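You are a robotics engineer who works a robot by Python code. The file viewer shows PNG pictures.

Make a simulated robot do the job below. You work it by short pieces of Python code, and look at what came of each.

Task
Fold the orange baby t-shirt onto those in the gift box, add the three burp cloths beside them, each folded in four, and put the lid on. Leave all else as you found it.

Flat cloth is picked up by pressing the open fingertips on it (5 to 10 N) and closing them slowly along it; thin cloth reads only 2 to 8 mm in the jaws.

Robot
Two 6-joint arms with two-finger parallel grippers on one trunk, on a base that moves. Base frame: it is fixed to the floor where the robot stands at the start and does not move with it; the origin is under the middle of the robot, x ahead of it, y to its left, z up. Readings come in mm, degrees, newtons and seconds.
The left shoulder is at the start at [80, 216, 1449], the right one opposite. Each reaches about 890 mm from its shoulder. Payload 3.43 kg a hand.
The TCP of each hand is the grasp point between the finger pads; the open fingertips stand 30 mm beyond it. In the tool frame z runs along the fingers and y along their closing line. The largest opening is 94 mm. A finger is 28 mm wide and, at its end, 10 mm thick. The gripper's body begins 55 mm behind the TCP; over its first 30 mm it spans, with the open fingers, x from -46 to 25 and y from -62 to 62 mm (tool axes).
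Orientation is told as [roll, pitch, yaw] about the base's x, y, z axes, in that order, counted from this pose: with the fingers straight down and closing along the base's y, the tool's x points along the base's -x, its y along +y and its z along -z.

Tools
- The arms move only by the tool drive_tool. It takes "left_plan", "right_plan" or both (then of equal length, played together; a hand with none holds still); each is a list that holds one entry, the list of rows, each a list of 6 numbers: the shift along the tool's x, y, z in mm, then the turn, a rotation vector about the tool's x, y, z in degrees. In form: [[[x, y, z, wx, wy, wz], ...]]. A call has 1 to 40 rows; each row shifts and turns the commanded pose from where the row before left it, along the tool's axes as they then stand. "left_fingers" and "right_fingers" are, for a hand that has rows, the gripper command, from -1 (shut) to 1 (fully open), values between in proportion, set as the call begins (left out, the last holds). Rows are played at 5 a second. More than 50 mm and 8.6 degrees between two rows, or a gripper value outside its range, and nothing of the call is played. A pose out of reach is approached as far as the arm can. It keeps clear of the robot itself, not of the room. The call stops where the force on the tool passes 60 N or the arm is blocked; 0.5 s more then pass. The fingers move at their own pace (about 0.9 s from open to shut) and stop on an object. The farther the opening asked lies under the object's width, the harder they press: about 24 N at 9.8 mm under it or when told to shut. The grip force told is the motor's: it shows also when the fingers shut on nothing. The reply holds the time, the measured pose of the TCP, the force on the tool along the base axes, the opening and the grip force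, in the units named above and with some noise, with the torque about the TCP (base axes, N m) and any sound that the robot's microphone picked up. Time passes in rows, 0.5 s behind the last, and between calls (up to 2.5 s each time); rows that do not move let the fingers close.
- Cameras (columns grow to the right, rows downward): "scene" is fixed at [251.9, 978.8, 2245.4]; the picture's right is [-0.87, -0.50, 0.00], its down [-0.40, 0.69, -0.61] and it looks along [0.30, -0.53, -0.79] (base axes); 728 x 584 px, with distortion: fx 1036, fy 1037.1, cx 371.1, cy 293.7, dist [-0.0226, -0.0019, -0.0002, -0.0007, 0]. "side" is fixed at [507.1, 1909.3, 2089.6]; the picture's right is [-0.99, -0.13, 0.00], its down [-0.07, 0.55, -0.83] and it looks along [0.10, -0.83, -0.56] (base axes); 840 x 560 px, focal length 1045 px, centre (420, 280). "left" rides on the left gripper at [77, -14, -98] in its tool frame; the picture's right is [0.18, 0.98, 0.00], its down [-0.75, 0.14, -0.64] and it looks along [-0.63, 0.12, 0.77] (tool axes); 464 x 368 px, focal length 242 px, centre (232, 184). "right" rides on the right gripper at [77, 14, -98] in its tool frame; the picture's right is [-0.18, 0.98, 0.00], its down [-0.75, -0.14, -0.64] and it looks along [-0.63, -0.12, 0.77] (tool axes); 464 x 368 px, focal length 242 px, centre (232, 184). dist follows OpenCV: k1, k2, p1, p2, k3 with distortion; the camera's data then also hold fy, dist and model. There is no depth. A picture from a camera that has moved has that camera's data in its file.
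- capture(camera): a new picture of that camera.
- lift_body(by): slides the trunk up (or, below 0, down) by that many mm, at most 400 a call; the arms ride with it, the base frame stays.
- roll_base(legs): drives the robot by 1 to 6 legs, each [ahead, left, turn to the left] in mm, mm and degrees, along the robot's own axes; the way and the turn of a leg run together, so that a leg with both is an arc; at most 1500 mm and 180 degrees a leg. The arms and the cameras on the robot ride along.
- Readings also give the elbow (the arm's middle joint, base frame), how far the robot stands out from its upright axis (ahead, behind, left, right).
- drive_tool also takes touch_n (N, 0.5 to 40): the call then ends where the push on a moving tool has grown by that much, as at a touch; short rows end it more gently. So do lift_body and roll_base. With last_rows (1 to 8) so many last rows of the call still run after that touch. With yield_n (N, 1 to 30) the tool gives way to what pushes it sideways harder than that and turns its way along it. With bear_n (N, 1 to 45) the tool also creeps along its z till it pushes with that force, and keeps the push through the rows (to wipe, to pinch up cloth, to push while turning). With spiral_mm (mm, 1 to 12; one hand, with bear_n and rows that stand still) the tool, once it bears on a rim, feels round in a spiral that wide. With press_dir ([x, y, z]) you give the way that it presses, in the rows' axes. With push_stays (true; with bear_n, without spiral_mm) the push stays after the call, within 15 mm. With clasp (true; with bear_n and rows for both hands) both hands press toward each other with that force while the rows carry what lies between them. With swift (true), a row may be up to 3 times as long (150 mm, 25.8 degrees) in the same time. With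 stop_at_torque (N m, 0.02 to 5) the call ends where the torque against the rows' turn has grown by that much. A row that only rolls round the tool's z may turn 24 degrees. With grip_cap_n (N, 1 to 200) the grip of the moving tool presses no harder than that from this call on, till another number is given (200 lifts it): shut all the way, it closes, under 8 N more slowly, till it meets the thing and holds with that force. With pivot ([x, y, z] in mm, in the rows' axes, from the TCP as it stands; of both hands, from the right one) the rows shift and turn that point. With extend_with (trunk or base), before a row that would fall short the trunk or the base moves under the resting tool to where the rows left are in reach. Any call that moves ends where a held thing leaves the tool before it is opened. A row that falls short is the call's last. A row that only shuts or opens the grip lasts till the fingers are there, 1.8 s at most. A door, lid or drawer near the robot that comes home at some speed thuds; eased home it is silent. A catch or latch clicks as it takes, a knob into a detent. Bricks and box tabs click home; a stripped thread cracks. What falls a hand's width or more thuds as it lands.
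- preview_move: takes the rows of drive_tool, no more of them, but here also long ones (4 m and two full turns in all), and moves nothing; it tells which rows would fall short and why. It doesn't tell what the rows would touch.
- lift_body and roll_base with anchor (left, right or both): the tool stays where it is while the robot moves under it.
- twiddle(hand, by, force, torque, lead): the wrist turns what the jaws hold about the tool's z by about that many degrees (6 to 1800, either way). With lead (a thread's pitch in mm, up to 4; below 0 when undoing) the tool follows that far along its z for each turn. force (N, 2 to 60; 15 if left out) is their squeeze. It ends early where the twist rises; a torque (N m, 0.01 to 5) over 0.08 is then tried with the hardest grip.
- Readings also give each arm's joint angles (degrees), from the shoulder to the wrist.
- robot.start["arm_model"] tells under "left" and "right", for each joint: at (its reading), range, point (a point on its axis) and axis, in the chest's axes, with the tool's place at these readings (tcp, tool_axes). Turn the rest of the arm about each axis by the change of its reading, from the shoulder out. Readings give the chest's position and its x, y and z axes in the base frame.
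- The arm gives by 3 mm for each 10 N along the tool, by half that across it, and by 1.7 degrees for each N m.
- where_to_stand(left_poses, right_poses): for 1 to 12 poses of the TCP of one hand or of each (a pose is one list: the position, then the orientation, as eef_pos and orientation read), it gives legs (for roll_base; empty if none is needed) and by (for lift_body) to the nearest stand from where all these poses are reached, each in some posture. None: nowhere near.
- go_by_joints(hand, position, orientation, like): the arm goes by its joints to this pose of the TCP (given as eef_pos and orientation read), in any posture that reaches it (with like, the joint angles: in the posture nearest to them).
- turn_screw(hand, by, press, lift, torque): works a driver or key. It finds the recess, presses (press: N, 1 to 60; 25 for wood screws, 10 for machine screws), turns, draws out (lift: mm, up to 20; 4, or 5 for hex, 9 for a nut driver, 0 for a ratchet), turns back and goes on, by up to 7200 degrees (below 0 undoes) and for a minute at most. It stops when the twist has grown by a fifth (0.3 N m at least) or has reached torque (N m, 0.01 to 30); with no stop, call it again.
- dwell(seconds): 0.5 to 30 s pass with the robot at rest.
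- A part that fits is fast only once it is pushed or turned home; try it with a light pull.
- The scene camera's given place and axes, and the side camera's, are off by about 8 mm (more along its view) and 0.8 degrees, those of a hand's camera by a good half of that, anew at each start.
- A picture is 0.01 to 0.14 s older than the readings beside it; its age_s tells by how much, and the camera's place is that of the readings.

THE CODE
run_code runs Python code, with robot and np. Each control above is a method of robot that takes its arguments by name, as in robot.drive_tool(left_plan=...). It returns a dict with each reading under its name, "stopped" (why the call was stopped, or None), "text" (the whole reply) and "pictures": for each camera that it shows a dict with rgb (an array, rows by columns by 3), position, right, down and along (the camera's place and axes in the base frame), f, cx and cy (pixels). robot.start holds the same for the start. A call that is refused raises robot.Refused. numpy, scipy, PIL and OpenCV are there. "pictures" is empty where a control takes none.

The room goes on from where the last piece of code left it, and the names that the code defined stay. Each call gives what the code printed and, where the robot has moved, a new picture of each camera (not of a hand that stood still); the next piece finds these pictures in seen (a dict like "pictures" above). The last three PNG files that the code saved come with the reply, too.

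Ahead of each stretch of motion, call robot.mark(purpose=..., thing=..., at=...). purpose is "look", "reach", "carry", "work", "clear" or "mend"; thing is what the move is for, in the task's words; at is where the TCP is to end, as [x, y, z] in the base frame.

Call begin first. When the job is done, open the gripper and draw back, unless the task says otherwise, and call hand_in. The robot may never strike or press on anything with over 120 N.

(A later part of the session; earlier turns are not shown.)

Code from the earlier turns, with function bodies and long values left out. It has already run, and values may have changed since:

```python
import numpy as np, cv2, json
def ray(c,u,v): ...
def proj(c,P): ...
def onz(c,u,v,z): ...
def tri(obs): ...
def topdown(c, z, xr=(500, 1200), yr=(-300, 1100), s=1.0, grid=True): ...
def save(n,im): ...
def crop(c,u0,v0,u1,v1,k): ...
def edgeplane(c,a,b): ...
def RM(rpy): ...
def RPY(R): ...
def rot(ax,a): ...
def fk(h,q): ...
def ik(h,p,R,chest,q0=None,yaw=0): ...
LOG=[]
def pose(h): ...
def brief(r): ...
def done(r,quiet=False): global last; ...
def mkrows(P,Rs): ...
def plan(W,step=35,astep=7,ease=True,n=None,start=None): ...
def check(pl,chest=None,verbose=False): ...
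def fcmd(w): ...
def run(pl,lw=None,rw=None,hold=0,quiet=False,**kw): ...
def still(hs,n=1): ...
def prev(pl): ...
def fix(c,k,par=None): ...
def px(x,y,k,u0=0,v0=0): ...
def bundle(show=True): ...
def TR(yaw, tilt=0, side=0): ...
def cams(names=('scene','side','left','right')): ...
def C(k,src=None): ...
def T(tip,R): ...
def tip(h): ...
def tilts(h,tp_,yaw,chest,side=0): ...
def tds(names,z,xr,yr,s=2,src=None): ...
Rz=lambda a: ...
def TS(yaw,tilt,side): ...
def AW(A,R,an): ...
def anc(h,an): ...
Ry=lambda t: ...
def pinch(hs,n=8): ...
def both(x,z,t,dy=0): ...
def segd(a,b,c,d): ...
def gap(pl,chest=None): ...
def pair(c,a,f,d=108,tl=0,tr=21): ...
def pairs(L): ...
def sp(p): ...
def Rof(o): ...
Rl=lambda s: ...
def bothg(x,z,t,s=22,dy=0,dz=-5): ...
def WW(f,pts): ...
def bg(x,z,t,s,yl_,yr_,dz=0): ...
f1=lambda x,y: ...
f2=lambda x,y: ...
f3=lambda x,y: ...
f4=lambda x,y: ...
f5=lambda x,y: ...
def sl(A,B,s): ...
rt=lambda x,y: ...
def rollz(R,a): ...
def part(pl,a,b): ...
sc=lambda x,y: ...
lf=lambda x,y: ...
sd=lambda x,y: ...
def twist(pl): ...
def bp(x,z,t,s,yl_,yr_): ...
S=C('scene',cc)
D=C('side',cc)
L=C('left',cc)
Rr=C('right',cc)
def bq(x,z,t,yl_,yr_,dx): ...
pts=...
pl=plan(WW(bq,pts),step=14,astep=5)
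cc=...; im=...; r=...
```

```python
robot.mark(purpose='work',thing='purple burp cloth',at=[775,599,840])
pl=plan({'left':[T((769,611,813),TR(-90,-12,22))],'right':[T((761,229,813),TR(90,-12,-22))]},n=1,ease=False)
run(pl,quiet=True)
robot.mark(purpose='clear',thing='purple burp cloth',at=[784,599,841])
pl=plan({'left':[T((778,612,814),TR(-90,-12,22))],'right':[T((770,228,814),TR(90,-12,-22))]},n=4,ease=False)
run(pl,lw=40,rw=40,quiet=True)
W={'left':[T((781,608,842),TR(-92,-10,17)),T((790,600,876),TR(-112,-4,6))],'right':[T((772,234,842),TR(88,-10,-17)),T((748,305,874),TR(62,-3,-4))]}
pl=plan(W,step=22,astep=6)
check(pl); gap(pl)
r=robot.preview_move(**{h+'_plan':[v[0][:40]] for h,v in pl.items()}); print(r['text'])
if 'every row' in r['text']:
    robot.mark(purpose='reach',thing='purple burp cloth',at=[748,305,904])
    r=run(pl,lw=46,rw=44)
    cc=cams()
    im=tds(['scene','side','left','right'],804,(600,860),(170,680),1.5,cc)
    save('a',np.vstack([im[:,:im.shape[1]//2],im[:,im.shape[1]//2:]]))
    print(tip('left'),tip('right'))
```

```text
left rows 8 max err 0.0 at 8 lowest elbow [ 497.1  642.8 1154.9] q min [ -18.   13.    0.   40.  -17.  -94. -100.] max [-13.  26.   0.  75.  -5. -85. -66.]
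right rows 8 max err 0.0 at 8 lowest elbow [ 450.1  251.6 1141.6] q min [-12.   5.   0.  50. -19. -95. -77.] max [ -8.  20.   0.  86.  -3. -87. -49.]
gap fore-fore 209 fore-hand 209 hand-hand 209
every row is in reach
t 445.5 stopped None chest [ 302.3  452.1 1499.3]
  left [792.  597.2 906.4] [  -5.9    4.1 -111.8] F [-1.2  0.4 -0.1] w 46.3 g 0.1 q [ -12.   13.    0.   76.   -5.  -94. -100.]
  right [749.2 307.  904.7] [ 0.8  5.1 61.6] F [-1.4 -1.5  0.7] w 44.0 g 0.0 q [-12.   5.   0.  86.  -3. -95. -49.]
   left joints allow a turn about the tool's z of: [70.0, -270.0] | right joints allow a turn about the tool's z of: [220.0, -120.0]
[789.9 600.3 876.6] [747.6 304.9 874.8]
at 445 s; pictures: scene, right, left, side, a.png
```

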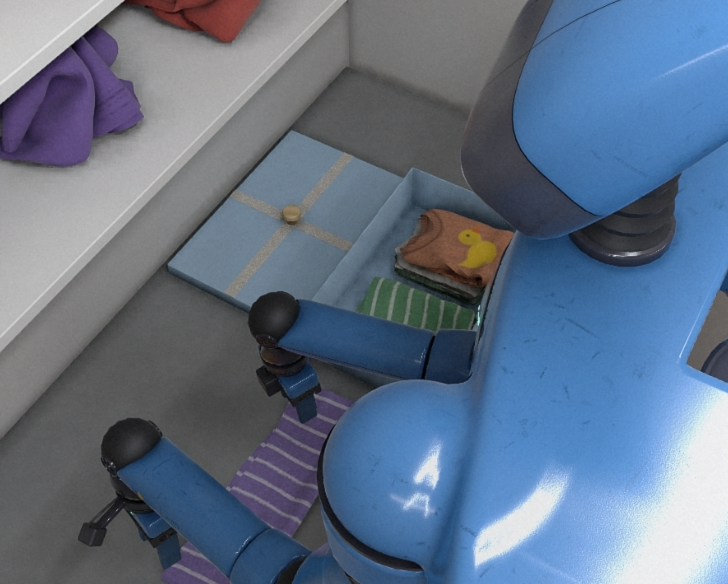

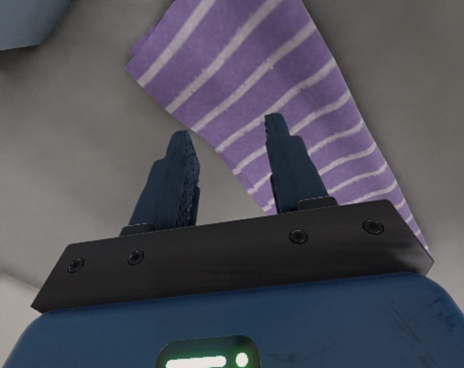

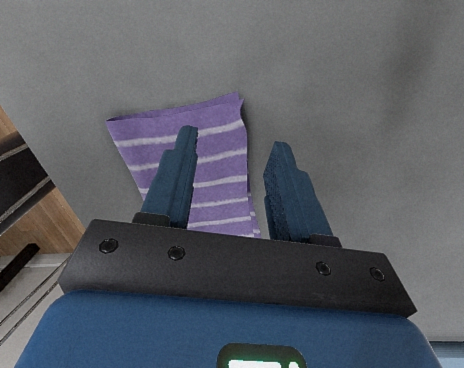

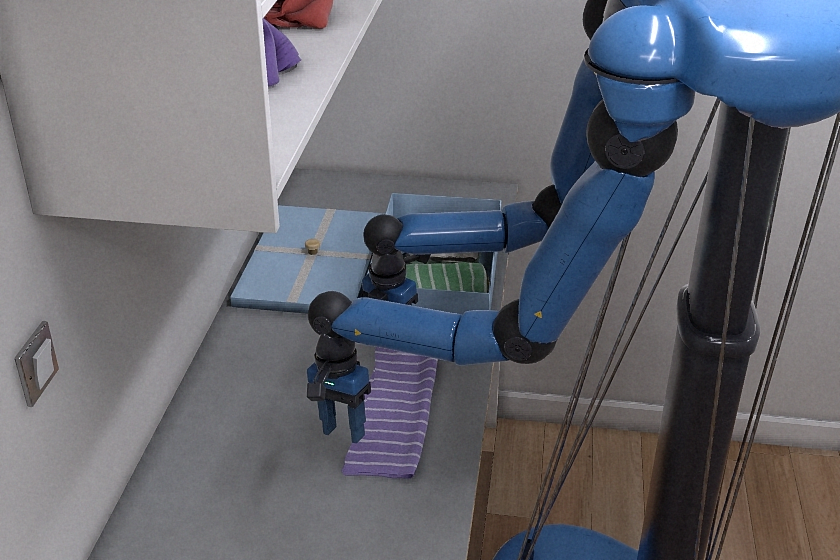

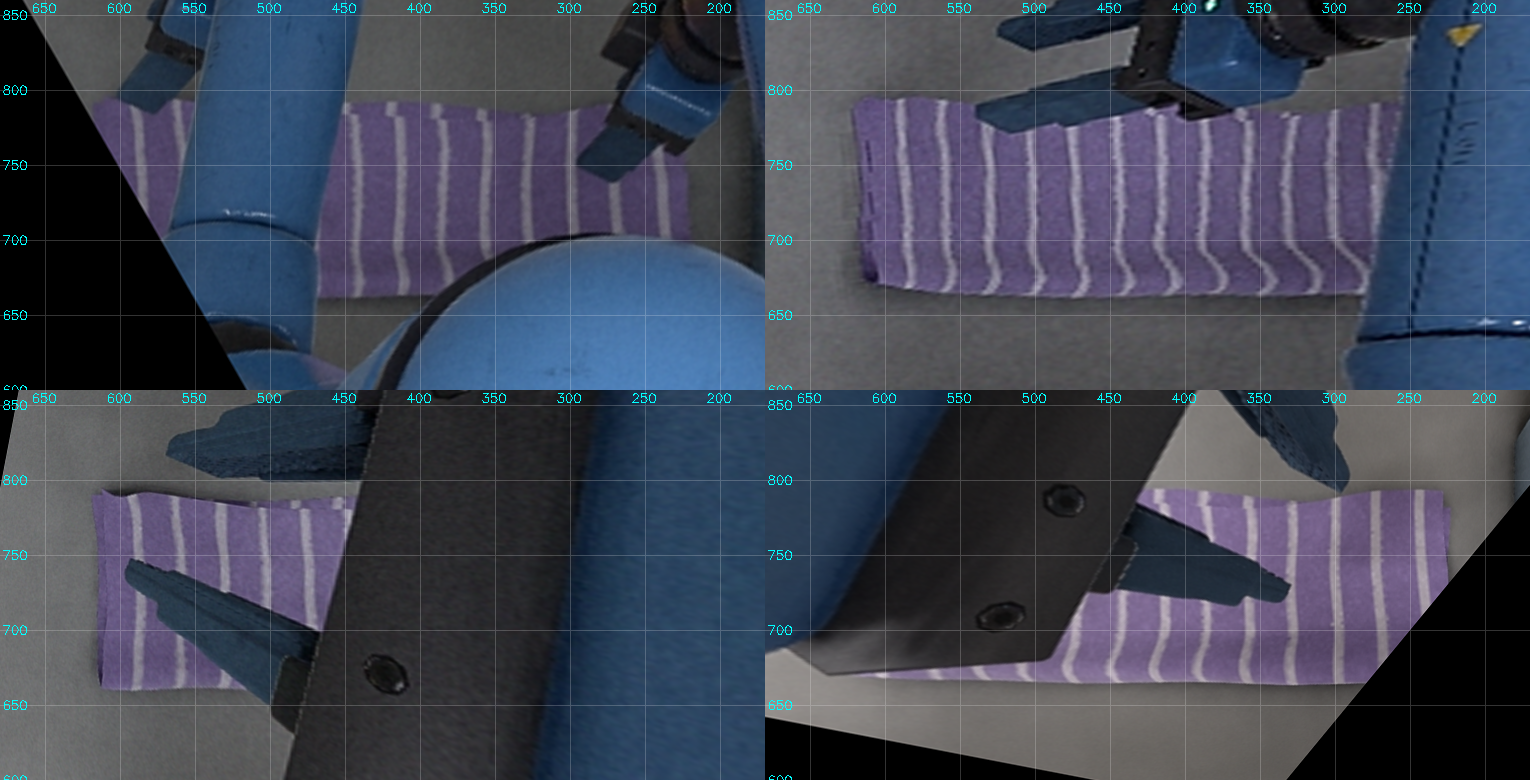

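```python
W={'left':[T((798,585,879),TR(-135)),T((800,577,879),TR(-150)),T((800,577,879),TR(-150))],
   'right':[T((692,392,860),TR(20)),T((668,419,828),TR(0)),T((667,420,807),TR(0))]}
pl=plan(W,step=24,astep=7)
check(pl); gap(pl)
r=robot.preview_move(**{h+'_plan':[v[0][:40]] for h,v in pl.items()}); print(r['text'])
if 'every row' in r['text']:
    robot.mark(purpose='reach',thing='purple burp cloth',at=[667,420,833])
    r=run(pl,quiet=True); print(tip('right'))
    if not r['stopped']:
        r=pinch(['right'])
    cc=cams()
    im=tds(['scene','side','left','right'],804,(600,860),(170,680),1.5,cc)
    save('a',np.vstack([im[:,:im.shape[1]//2],im[:,im.shape[1]//2:]]))
    print(tip('left'),tip('right'))
```

```text
left rows 12 max err 0.0 at 3 lowest elbow [ 485.8  647.6 1151.2] q min [ -12.   11.    0.   75.   -5.  -94. -138.] max [-11.  13.   0.  79.   0. -90. -99.]
right rows 12 max err 0.0 at 12 lowest elbow [ 404.9  249.8 1136.1] q min [-33.  -2.   0.  80.  -3. -95. -49.] max [-12.   5.   0.  91.   0. -79.  33.]
gap fore-fore 192 fore-hand 192 hand-hand 205
every row is in reach
[667.4 420.2 807.2]
t 451.1 stopped None chest [ 301.5  451.8 1499.4]
  left [799.5 576.6 908.8] [  -0.1   -0.1 -150.1] F [1.2 1.  0.6] w 46.3 g 0.0 q [ -12.   12.    0.   78.    0.  -90. -138.]
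  right [667.5 419.9 832.1] [ 0.3 -0.4  0.1] F [-1.9 -2.3  8. ] w 6.8 g 18.6 q [-32.  -1.   0.  79.   0. -78.  33.]
   right joints allow a turn about the tool's z of: [140.0, -200.0]
touch z {'right': 802.2}
[799.4 576.6 878.8] [667.7 420.1 802.1]
at 451 s; pictures: scene, right, left, side, a.png
```

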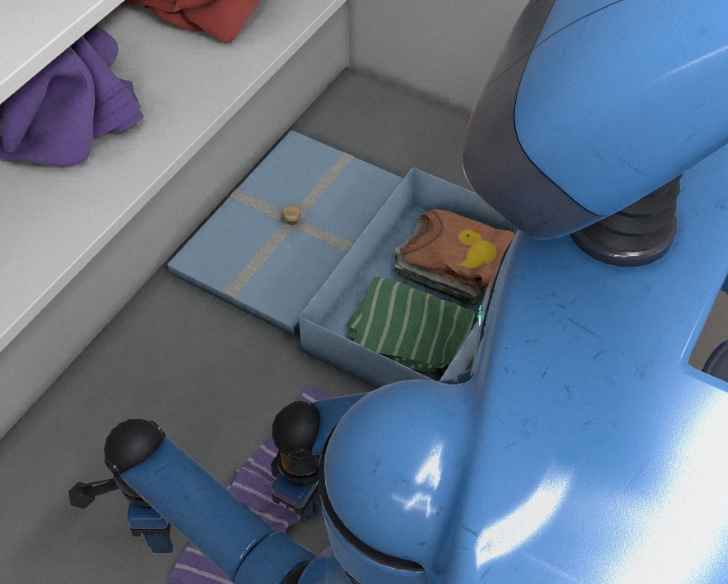

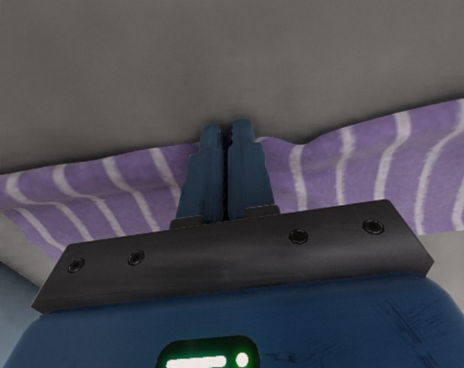

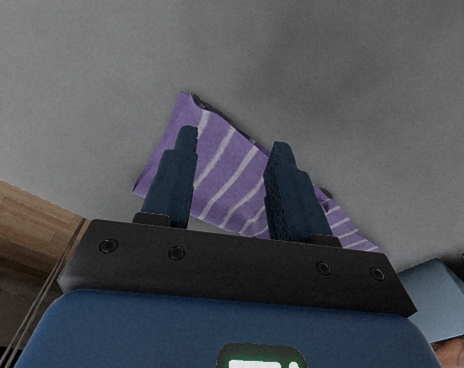

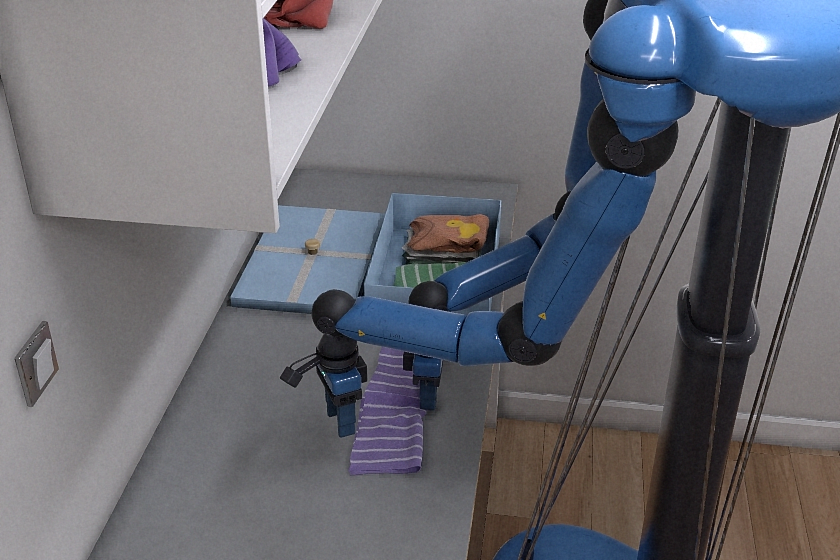

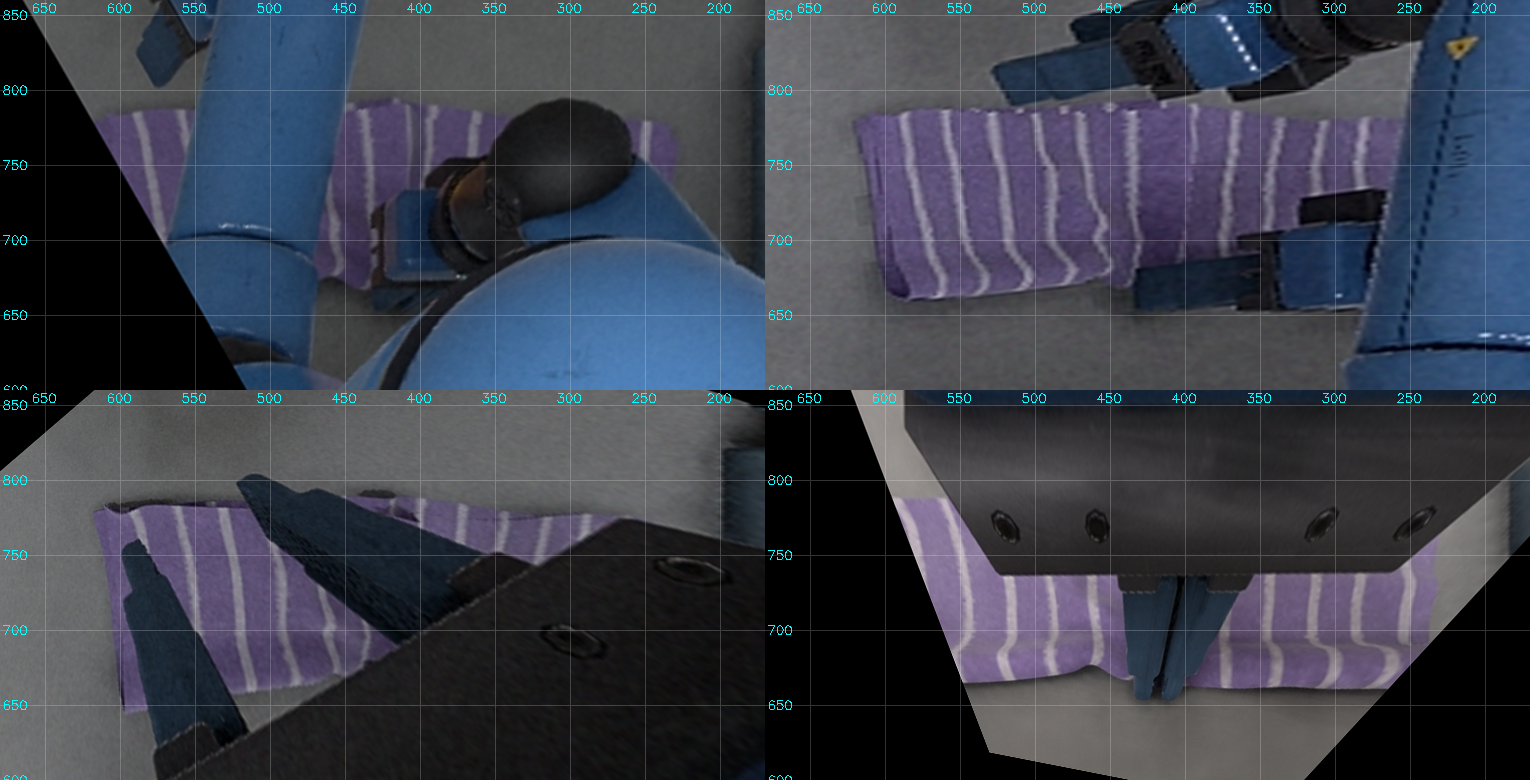

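```python
W={'left':[T((790,500,872),TR(-168)),T((779,421,838),TR(-180))],
   'right':[T((667.5,420,808),TR(0,15)),T((667.5,420,810),TR(0,20))]}
pl=plan(W,step=24,astep=7)
check(pl); gap(pl)
r=robot.preview_move(**{h+'_plan':[v[0][:40]] for h,v in pl.items()}); print(r['text'])
if 'every row' in r['text']:
    robot.mark(purpose='reach',thing='purple burp cloth',at=[776,420,833])
    r=run(pl,lw=48)
    cc=cams()
    im=tds(['scene','side','left','right'],806,(620,850),(270,570),2.4,cc)
    save('a',np.vstack([im[:,:im.shape[1]//2],im[:,im.shape[1]//2:]]))
    print(tip('left'),tip('right'))
```

```text
left rows 9 max err 0.0 at 0 lowest elbow [ 489.8  643.9 1153. ] q min [ -32.   12.    0.   57.   -0.  -90. -148.] max [ -13.   21.    0.   78.    0.  -78. -138.]
right rows 9 max err 0.0 at 4 lowest elbow [ 380.2  234.9 1135.3] q min [-42. -10.   0.  79. -15. -78.  33.] max [-32.  -1.   0.  87.   0. -63.  47.]
gap fore-fore 137 fore-hand 137 hand-hand 149
every row is in reach
t 453.4 stopped None chest [ 302.1  452.1 1499.3]
  left [779.7 420.6 868.7] [   0.1   -0.1 -179.9] F [0.4 0.7 1.9] w 46.3 g 0.1 q [ -32.   21.    0.   57.    0.  -78. -148.]
  right [656.2 420.3 836.2] [ -0.2 -19.6   0.1] F [-1.9 -0.4  3.1] w 2.0 g 24.0 q [-42. -10.   0.  87. -15. -63.  47.]
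   left joints allow a turn about the tool's z of: [20.0, -320.0] | right joints allow a turn about the tool's z of: [120.0, -220.0]
[779.6 420.5 838.7] [666.3 420.2 807.9]
at 453 s; pictures: scene, right, left, side, a.png
```

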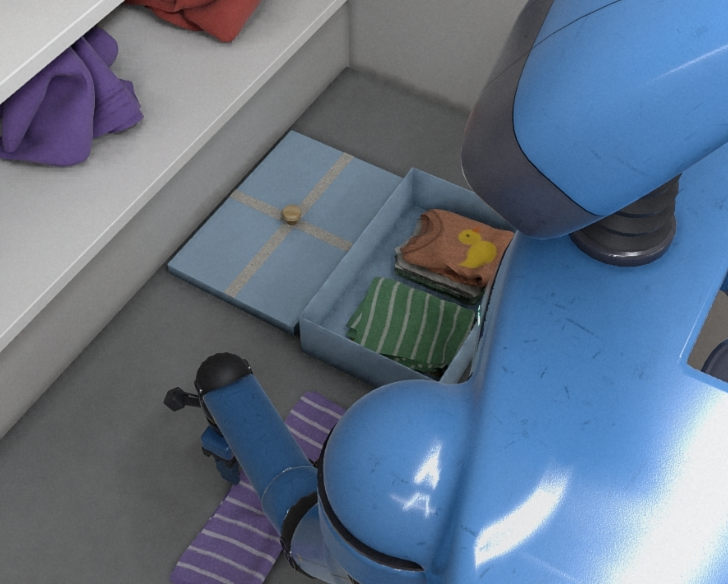

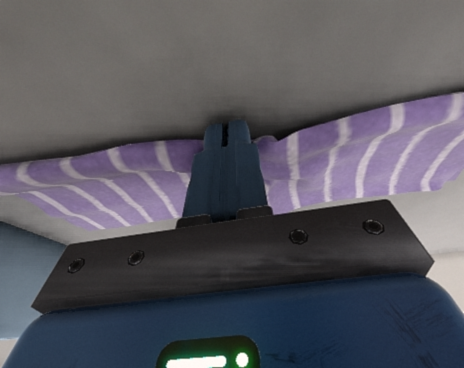

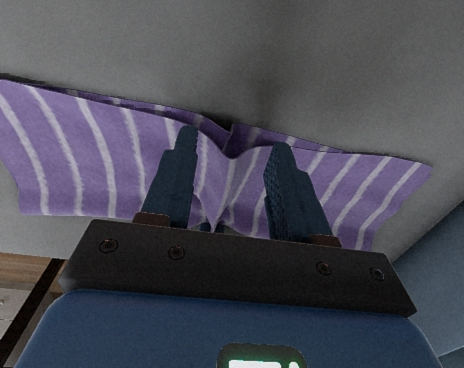

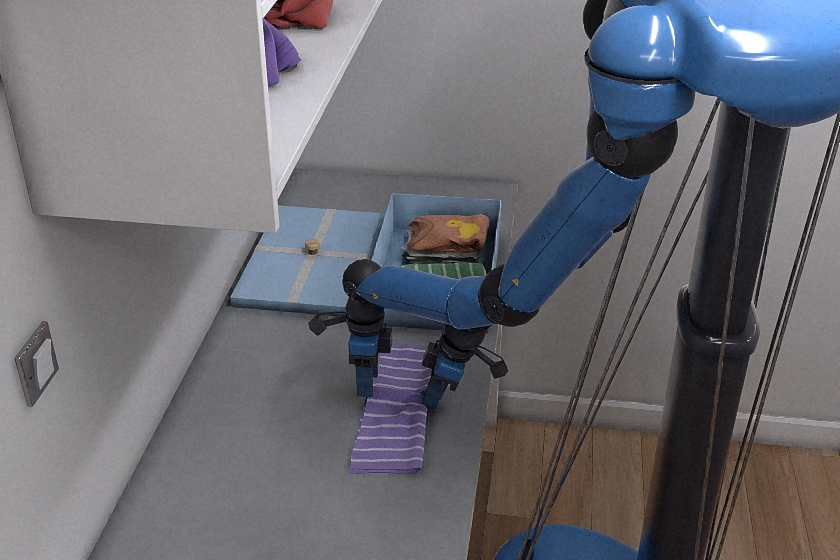

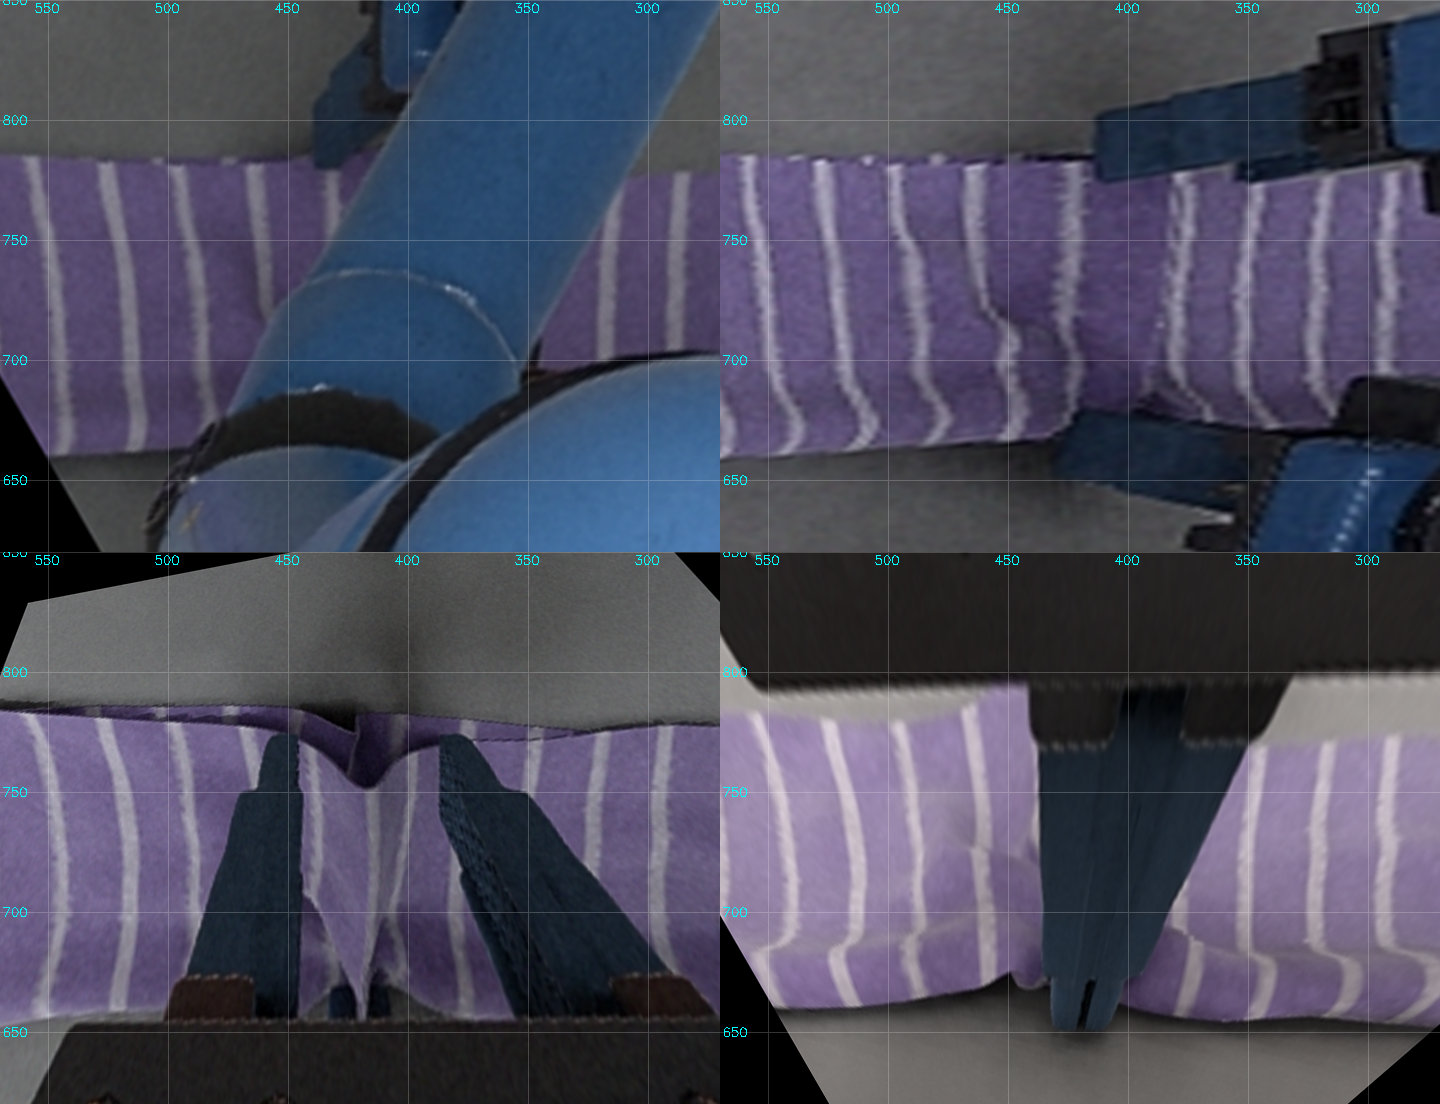

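```python
pl=plan({'left':[T((772,421,818),TR(-180)),T((771,421,803.3),TR(-180))]},step=12)
gap(pl)
robot.mark(purpose='reach',thing='purple burp cloth',at=[771,421,833])
r=run(pl)
print(tip('left'))
r=run(still(['left'],2),lw=0,grip_cap_n=200)
cc=cams()
save('a',np.hstack([crop(cc['left'],130,70,340,240,4),crop(cc['side'],330,340,470,480,5)[:680]]))
```

```text
gap fore-fore 124 fore-hand 124 hand-hand 138
t 454.9 stopped None chest [ 302.   452.2 1499.3]
  left [770.4 421.4 832.8] [   0.1   -0.2 -179.9] F [ 0.2 -0.4  2.3] w 46.3 g 0.0 q [ -32.   23.    0.   48.    0.  -70. -148.]
  right [656.2 420.2 836.2] [ -0.2 -19.6   0.1] F [-1.6 -0.3  2.6] w 2.0 g 23.6 q [-42. -10.   0.  87. -15. -63.  47.]
   left joints allow a turn about the tool's z of: [20.0, -320.0]
[770.3 421.3 802.8]
t 456.6 stopped None chest [ 302.   452.2 1499.3]
  left [770.4 421.2 832.9] [ -0.1   0.2 179.7] F [0.7 1.2 2.5] w 3.6 g 23.9 q [ -33.   23.    0.   48.   -0.  -70. -148.]
  right [656.2 420.2 836.2] [ -0.2 -19.6   0.1] F [-1.8 -0.3  2.9] w 2.0 g 23.8 q [-42. -10.   0.  87. -15. -63.  47.]
   left joints allow a turn about the tool's z of: [20.0, -320.0]
at 457 s; pictures: scene, left, side, a.png
```

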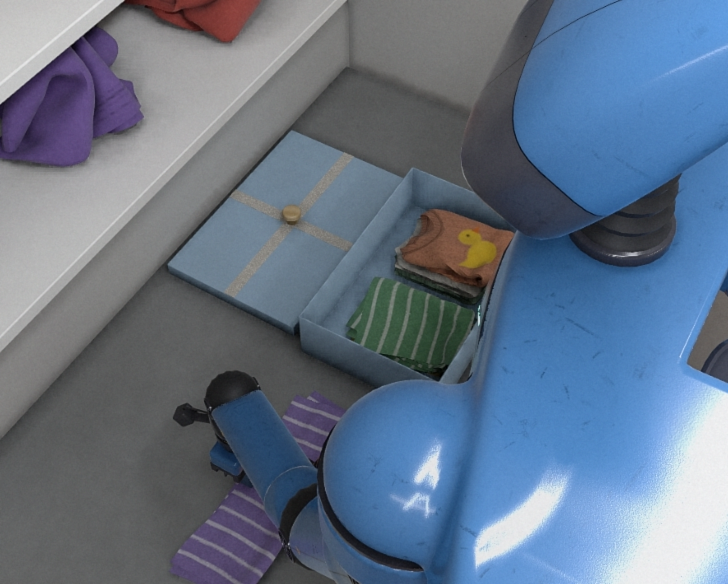

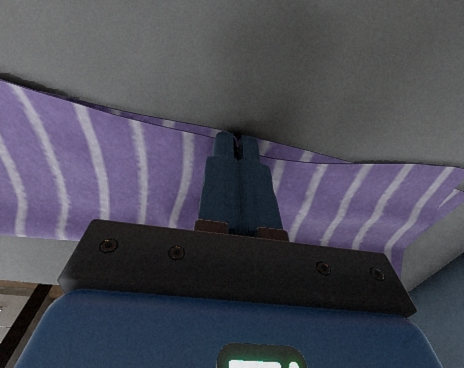

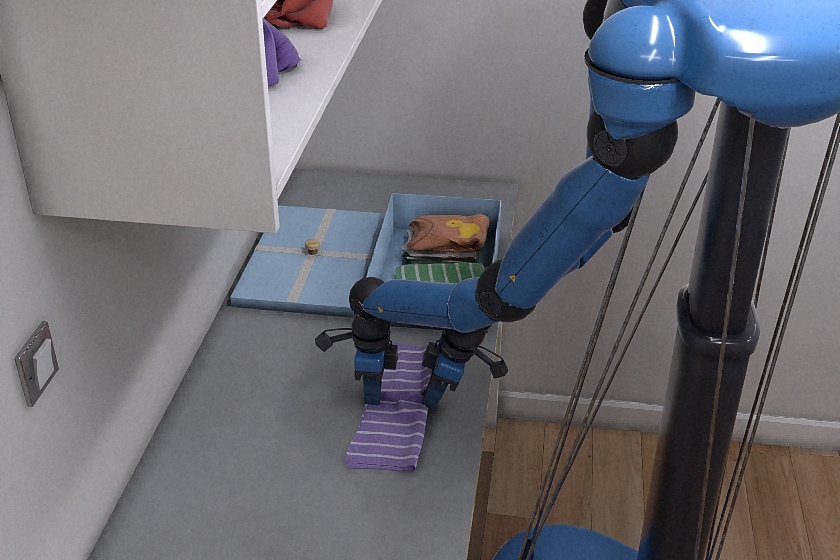

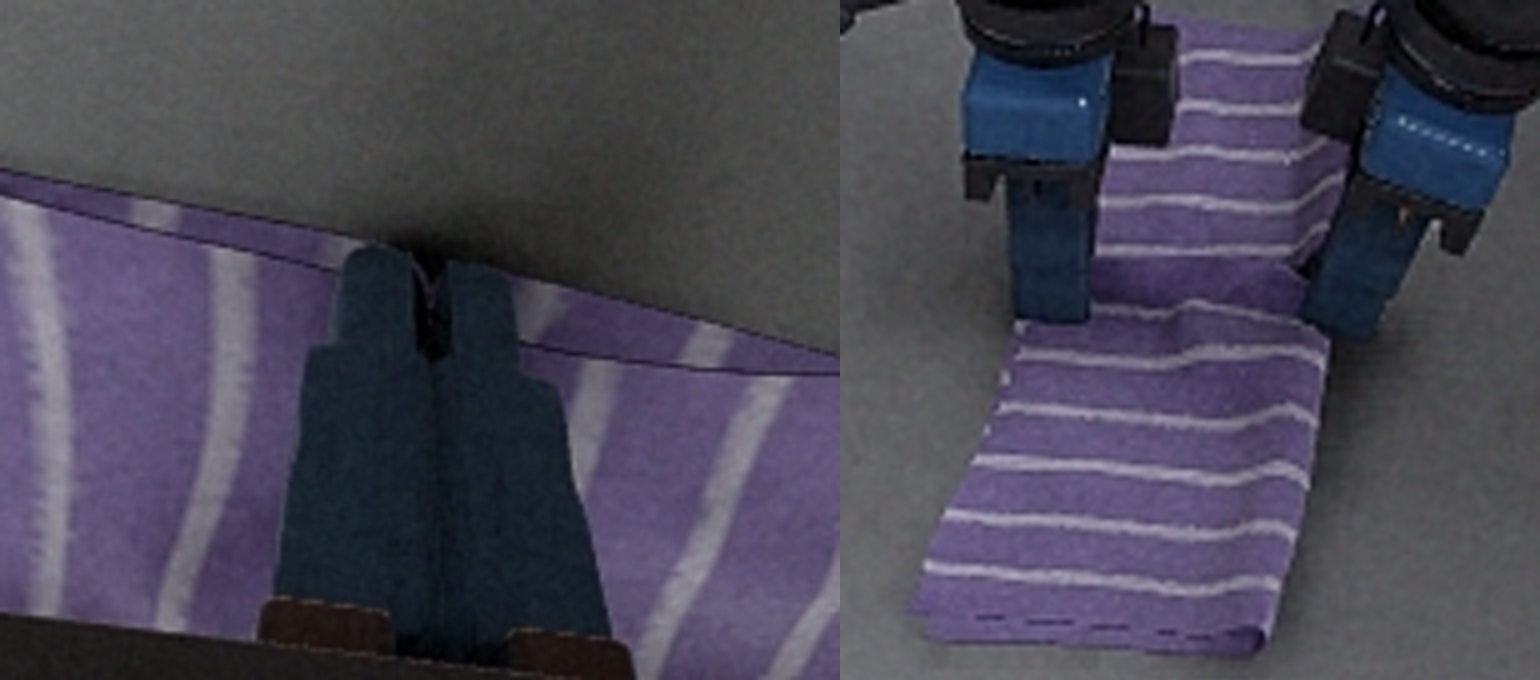

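```python
P=[((719,420.5,835),0,0,105,1,19),((726,420,890),2,0,108,0,19),((735,419,945),11,0,110,0,18),((746,410,998),29,3,110,0,17),((767,372,1060),62,11,110,0,14),((790,320,1112),90,22,110,0,11)]
pl=plan(pairs(P),step=17,astep=5)
check(pl); g=gap(pl)
r=robot.preview_move(**{h+'_plan':[v[0][:40]] for h,v in pl.items()}); print(r['text'])
if 'every row' in r['text'] and g.min()>105:
    robot.mark(purpose='work',thing='purple burp cloth',at=[779,375,1140])
    r=run(pl,hold=2)
    print(tip('left'),tip('right'))
```

```text
left rows 27 max err 0.0 at 25 lowest elbow [ 504.6  587.5 1166.5] q min [ -43.   18.    0.   48.  -16. -111. -148.] max [-30.  23.   0. 107.   1. -70. -55.]
right rows 27 max err 0.0 at 22 lowest elbow [ 387.   237.4 1135.2] q min [ -42.  -13.    0.   87.  -15. -110.  -88.] max [  3.   4.   0. 128.  13. -63.  47.]
gap fore-fore 107 fore-hand 107 hand-hand 129
every row is in reach
t 462.5 stopped None chest [ 302.7  451.8 1499.3]
  left [ 780.1  375.7 1139.2] [ 22.   0. -90.] F [ 1.8 -0.8  1.3] w 3.6 g 23.9 q [ -42.   20.    0.  107.  -16. -109.  -55.]
  right [ 779.6  258.6 1138. ] [-22.4 -10.2  94.3] F [-1.7 -1.  -2.1] w 2.0 g 23.9 q [   3.    4.    0.  128.   13. -110.  -88.]
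   left joints allow a turn about the tool's z of: [110.0, -220.0] | right joints allow a turn about the tool's z of: [260.0, -80.0]
[ 791.3  375.7 1111.4] [ 790.6  264.4 1110.7]
at 463 s; pictures: scene, right, left, side
```

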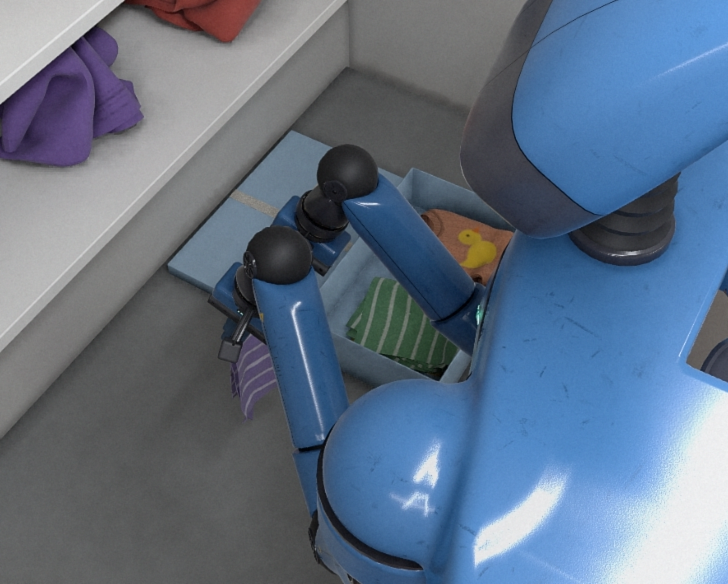

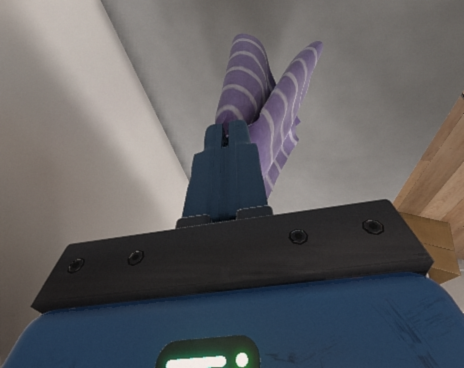

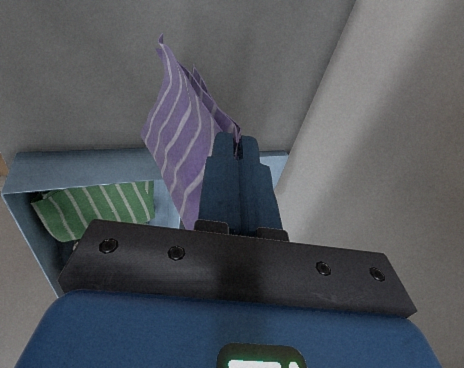

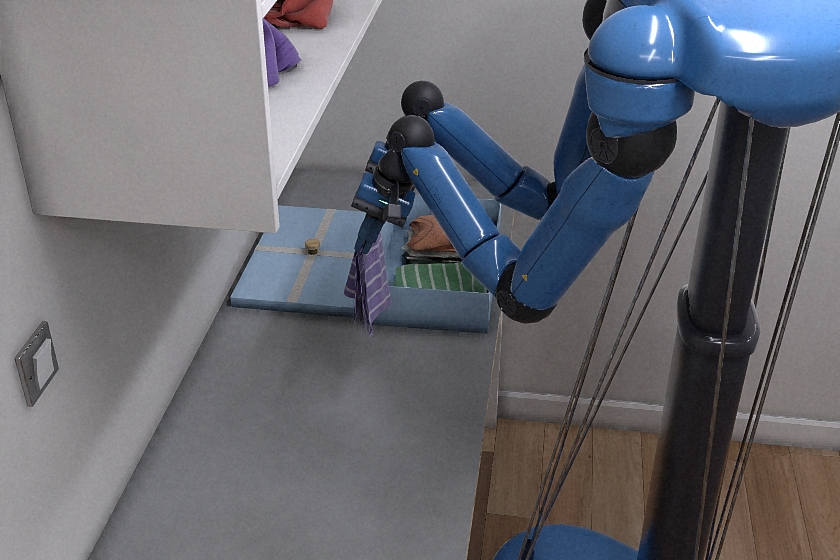

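```python
cc=cams()
save('a',np.hstack([crop(cc['scene'],200,260,480,440,3),crop(cc['side'],320,200,520,335,4)]))
save('b',np.hstack([crop(cc['left'],0,10,280,260,3),crop(cc['right'],180,10,380,260,3)]))
```

```text
at 463 s; pictures: a.png, b.png
```

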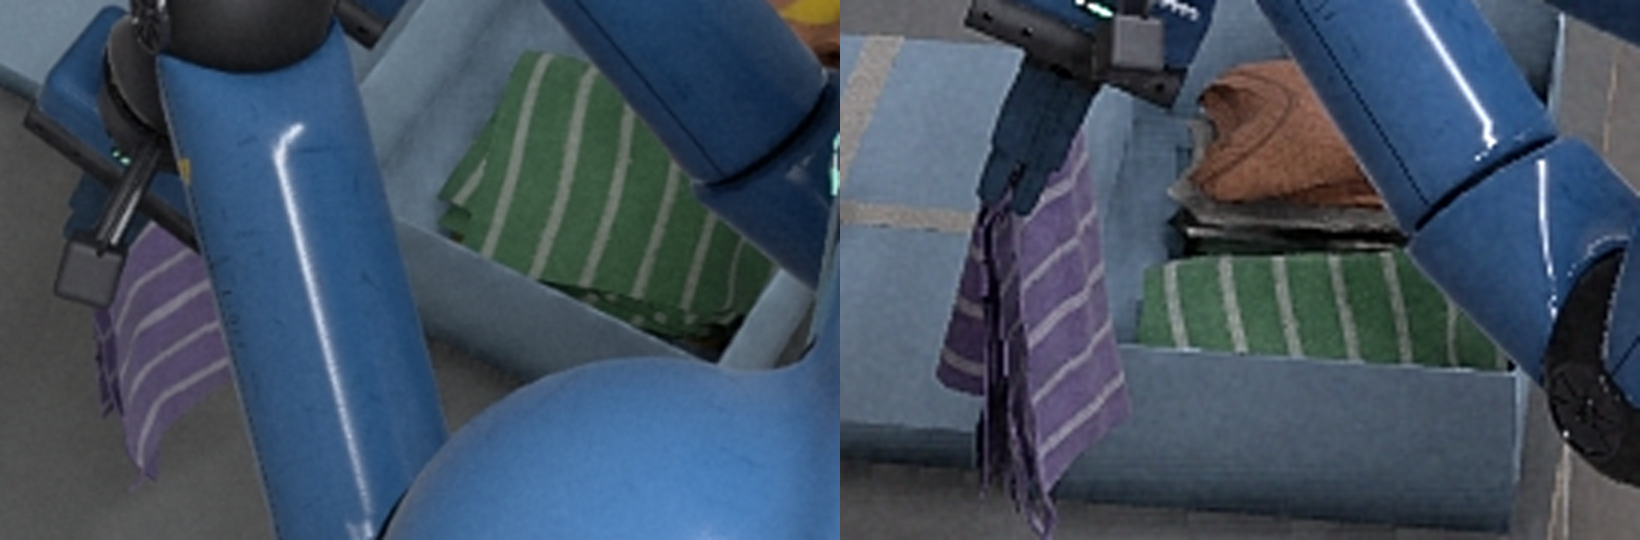

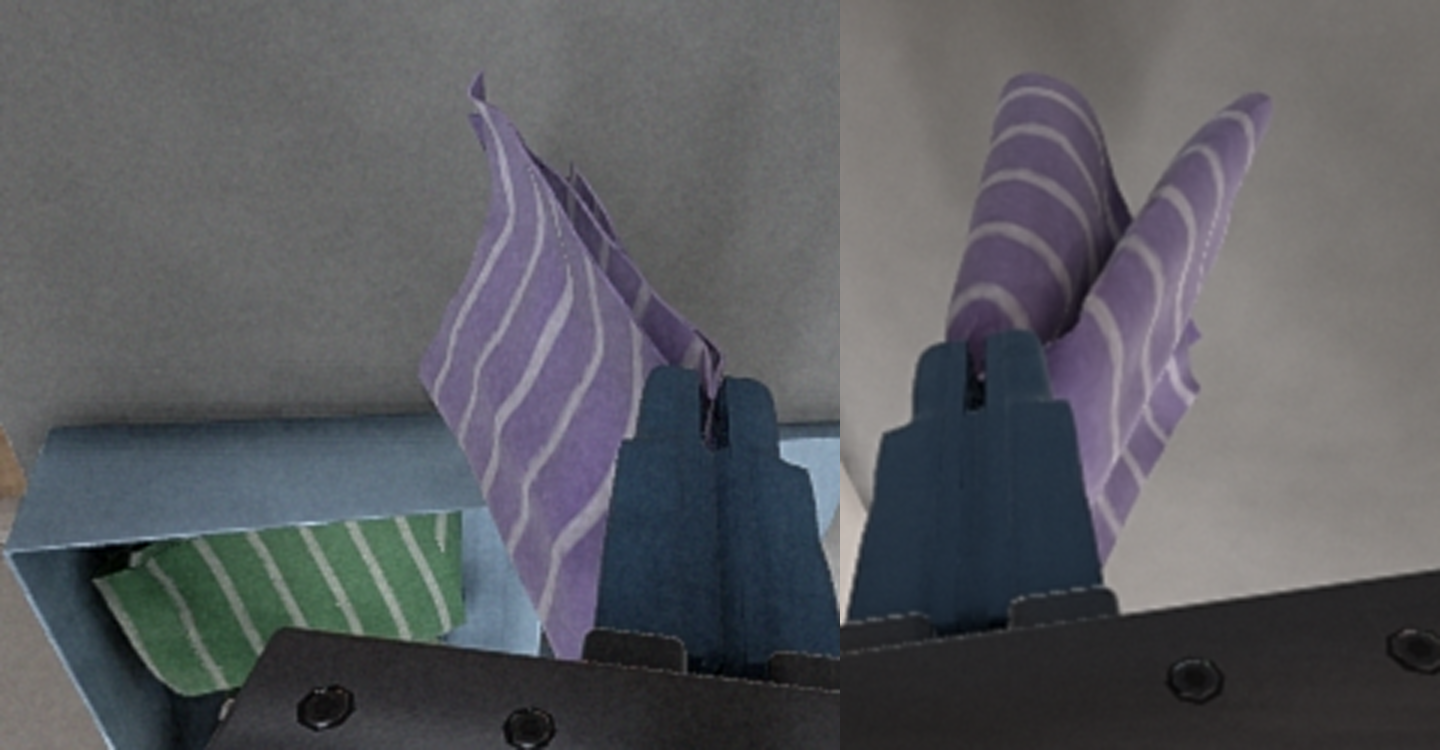

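```python
S=C('scene',cc);D=C('side',cc);L=C('left',cc);Rr=C('right',cc)
print('low corner',tri([(S,*px(138,488,3,200,260)),(D,*px(1047-840,538,4,320,200)),(L,*px(482,72,3,0,10))]))
print('crease corner near',tri([(D,*px(1130-840,412,4,320,200)),(L,*px(421,372,3,0,10)),(Rr,*px(1265-840,95,3,180,10))]))
print('crease corner far',tri([(D,*px(942-840,385,4,320,200)),(Rr,*px(1020-840,73,3,180,10))]))
# green stripes' -y ends
print('g1',tri([(S,*px(548,55,3,200,260)),(D,*px(1171-840,262,4,320,200))]))
print('g2',tri([(S,*px(587,68,3,200,260)),(D,*px(1226-840,257,4,320,200))]))
print('g corner',tri([(S,*px(524,53,3,200,260)),(D,*px(1146-840,268,4,320,200))]))
print('g1 L',tri([(S,*px(548,55,3,200,260)),(L,*px(448,632,3,0,10))]))
print('g2 L',tri([(S,*px(587,68,3,200,260)),(L,*px(408,638,3,0,10))]))
```

```text
low corner (array([773.1, 403.2, 945.3]), [1.5, 0.7, 1.1])
crease corner near (array([753.6, 285.1, 933.8]), [1.0, 4.1, 4.5])
crease corner far (array([846. , 273.1, 933.6]), [0.6, 0.6])
g1 (array([773.3,  -6.6, 830.1]), [0.2, 0.2])
g2 (array([743.8,  -1.7, 840.2]), [1.7, 1.7])
g corner (array([786.8,  -2.5, 827.8]), [0.0, 0.0])
g1 L (array([767.2,   2.1, 839.2]), [2.9, 2.9])
g2 L (array([739.7,   4.5, 843.5]), [5.3, 5.3])
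at 463 s; pictures: none, as the robot has not moved
```

```python
old=[r_ for r_ in LOG[-4:] if 'scene' in r_.get('pictures',{})][-2]['pictures']
old2=[r_ for r_ in LOG if 'side' in r_.get('pictures',{}) and abs(r_['time']-434.7)<0.2][0]['pictures']
save('a',np.hstack([crop(old['scene'],330,260,500,390,5),crop(old['side'],385,225,515,333,6)[:648+2].repeat(1,0) if False else cv2.resize(crop(old['side'],385,225,515,333,6),(780,650))]))
```

```text
Traceback (most recent call last):
  File "code178", line 1, in <module>
    old=[r_ for r_ in LOG[-4:] if 'scene' in r_.get('pictures',{})][-2]['pictures']
        ~~~~~~~~~~~~~~~~~~~~~~~~~~~~~~~~~~~~~~~~~~~~~~~~~~~~~~~~~~~^^^^
IndexError: list index out of range
at 463 s; pictures: none, as the robot has not moved
```

```python
for z in (835,850):
    print(z,onz(L,*px(95,580,3,0,10),z),onz(L,*px(185,697,3,0,10),z),onz(S,476,311,z),onz(S,468,309,z))
print(tri([(L,*px(185,697,3,0,10)),(S,476,311)]))
print(tri([(L,*px(222,688,3,0,10)),(S,462,307)]))
print(tri([(L,*px(222,688,3,0,10)),(D,*px(1440-840,252,4,320,200))]))
```

```text
835 [569.9  95.7 835. ] [588.2 -24.8 835. ] [599.6 -20.3 835. ] [613.2 -17.3 835. ]
850 [575.9 109.5 850. ] [593.5  -6.3 850. ] [595.9  -9.7 850. ] [609.3  -6.8 850. ]
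(array([594.5,  -7.2, 851.1]), [1.7, 1.7])
(array([617.5,  -0.6, 854.3]), [1.9, 1.9])
(array([622.8,  24.8, 871.2]), [1.6, 1.6])
at 463 s; pictures: none, as the robot has not moved
```

```python
robot.mark(purpose='carry',thing='purple burp cloth',at=[780,107,1139])
r=done(robot.roll_base(legs=[[0,-268,0]]))
print(tip('left'),tip('right'), r['robot x, y, heading'])
```

```text
t 465.0 stopped None chest [ 303.5  178.6 1499.3]
  left [ 780.6  103.  1139.5] [ 22.    0.2 -90. ] F [ 1.4  0.8 -2. ] w 3.6 g 24.1 q [ -43.   20.    0.  107.  -16. -109.  -55.]
  right [ 780.4  -13.6 1137.5] [-22.4 -10.4  94.3] F [ 0.5 -1.4 -0.9] w 2.0 g 23.8 q [   3.    4.    0.  128.   13. -110.  -88.]
[ 791.8  103.1 1111.7] [ 791.4   -7.7 1110.2] [301.0, 182.1, 0.0]
at 465 s; pictures: scene, right, left, side
```

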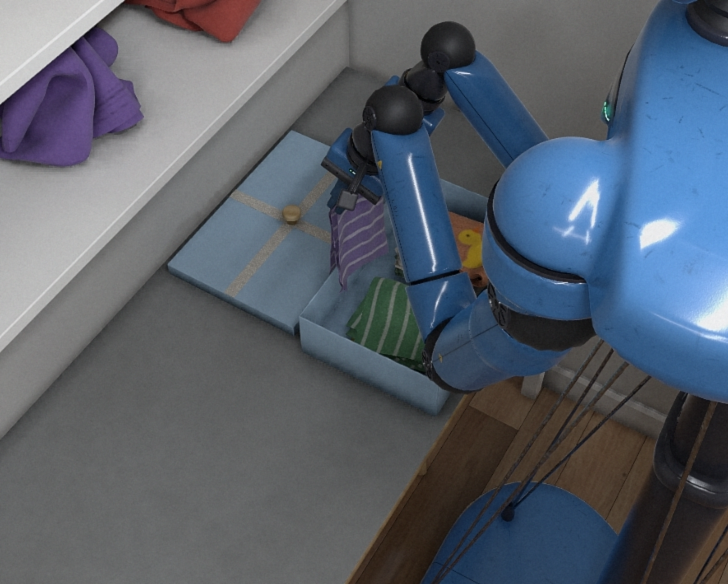

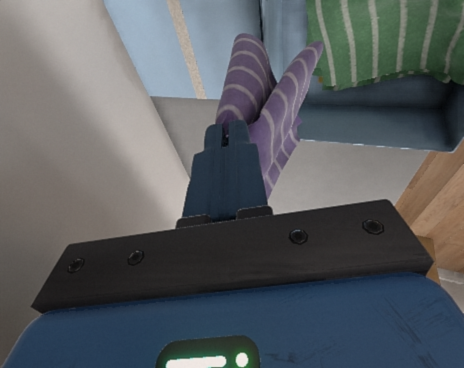

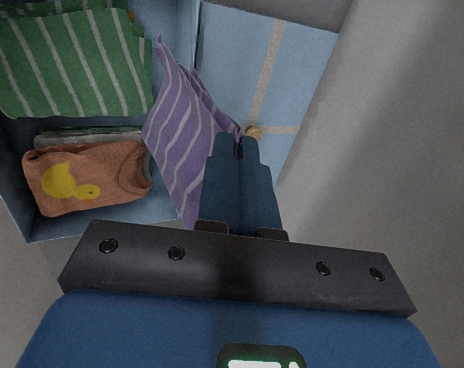

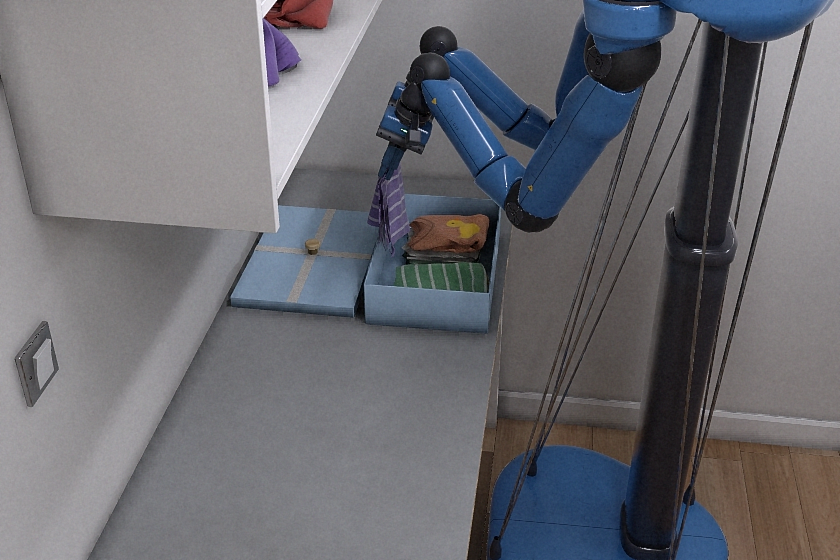

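```python
yc=50
P=[((757,yc,1090),90,22,110,0,11),((757,yc,1058),90,21,110,0,11),((790,yc,1034),90,20,110,0,11),((810,yc,1016),90,20,110,0,11)]
pl=plan(pairs(P),step=14,astep=5)
check(pl); g=gap(pl)
r=robot.preview_move(**{h+'_plan':[v[0][:40]] for h,v in pl.items()}); print(r['text'])
if 'every row' in r['text'] and g.min()>105:
    robot.mark(purpose='carry',thing='purple burp cloth',at=[800,105,1044])
    r=run(pl)
    print(tip('left'),tip('right'))
```

```text
left rows 12 max err 0.0 at 0 lowest elbow [ 464.3  312.9 1154. ] q min [ -46.   13.    0.   93.  -16. -110.  -55.] max [-40.  20.   0. 111. -13. -94. -51.]
right rows 12 max err 0.0 at 4 lowest elbow [ 387.   -36.9 1135.2] q min [   2.   -5.    0.  113.   12. -110.  -91.] max [  3.   4.   0. 132.  13. -94. -88.]
gap fore-fore 154 fore-hand 152 hand-hand 129
every row is in reach
t 469.2 stopped None chest [ 303.8  182.7 1499.3]
  left [ 799.5  106.8 1044. ] [ 20.   -0.2 -90.3] F [1.  0.  1.4] w 3.6 g 23.9 q [-40.  17.   0.  93. -12. -94. -53.]
  right [ 799.9   -7.4 1044.2] [-20.5 -10.1  93.7] F [-0.8 -2.4 -0.1] w 2.0 g 23.9 q [  2.   1.   0. 113.  12. -94. -91.]
   left joints allow a turn about the tool's z of: [120.0, -220.0] | right joints allow a turn about the tool's z of: [260.0, -80.0]
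[ 809.8  106.6 1015.8] [ 810.1   -1.8 1016.5]
at 469 s; pictures: scene, right, left, side
```

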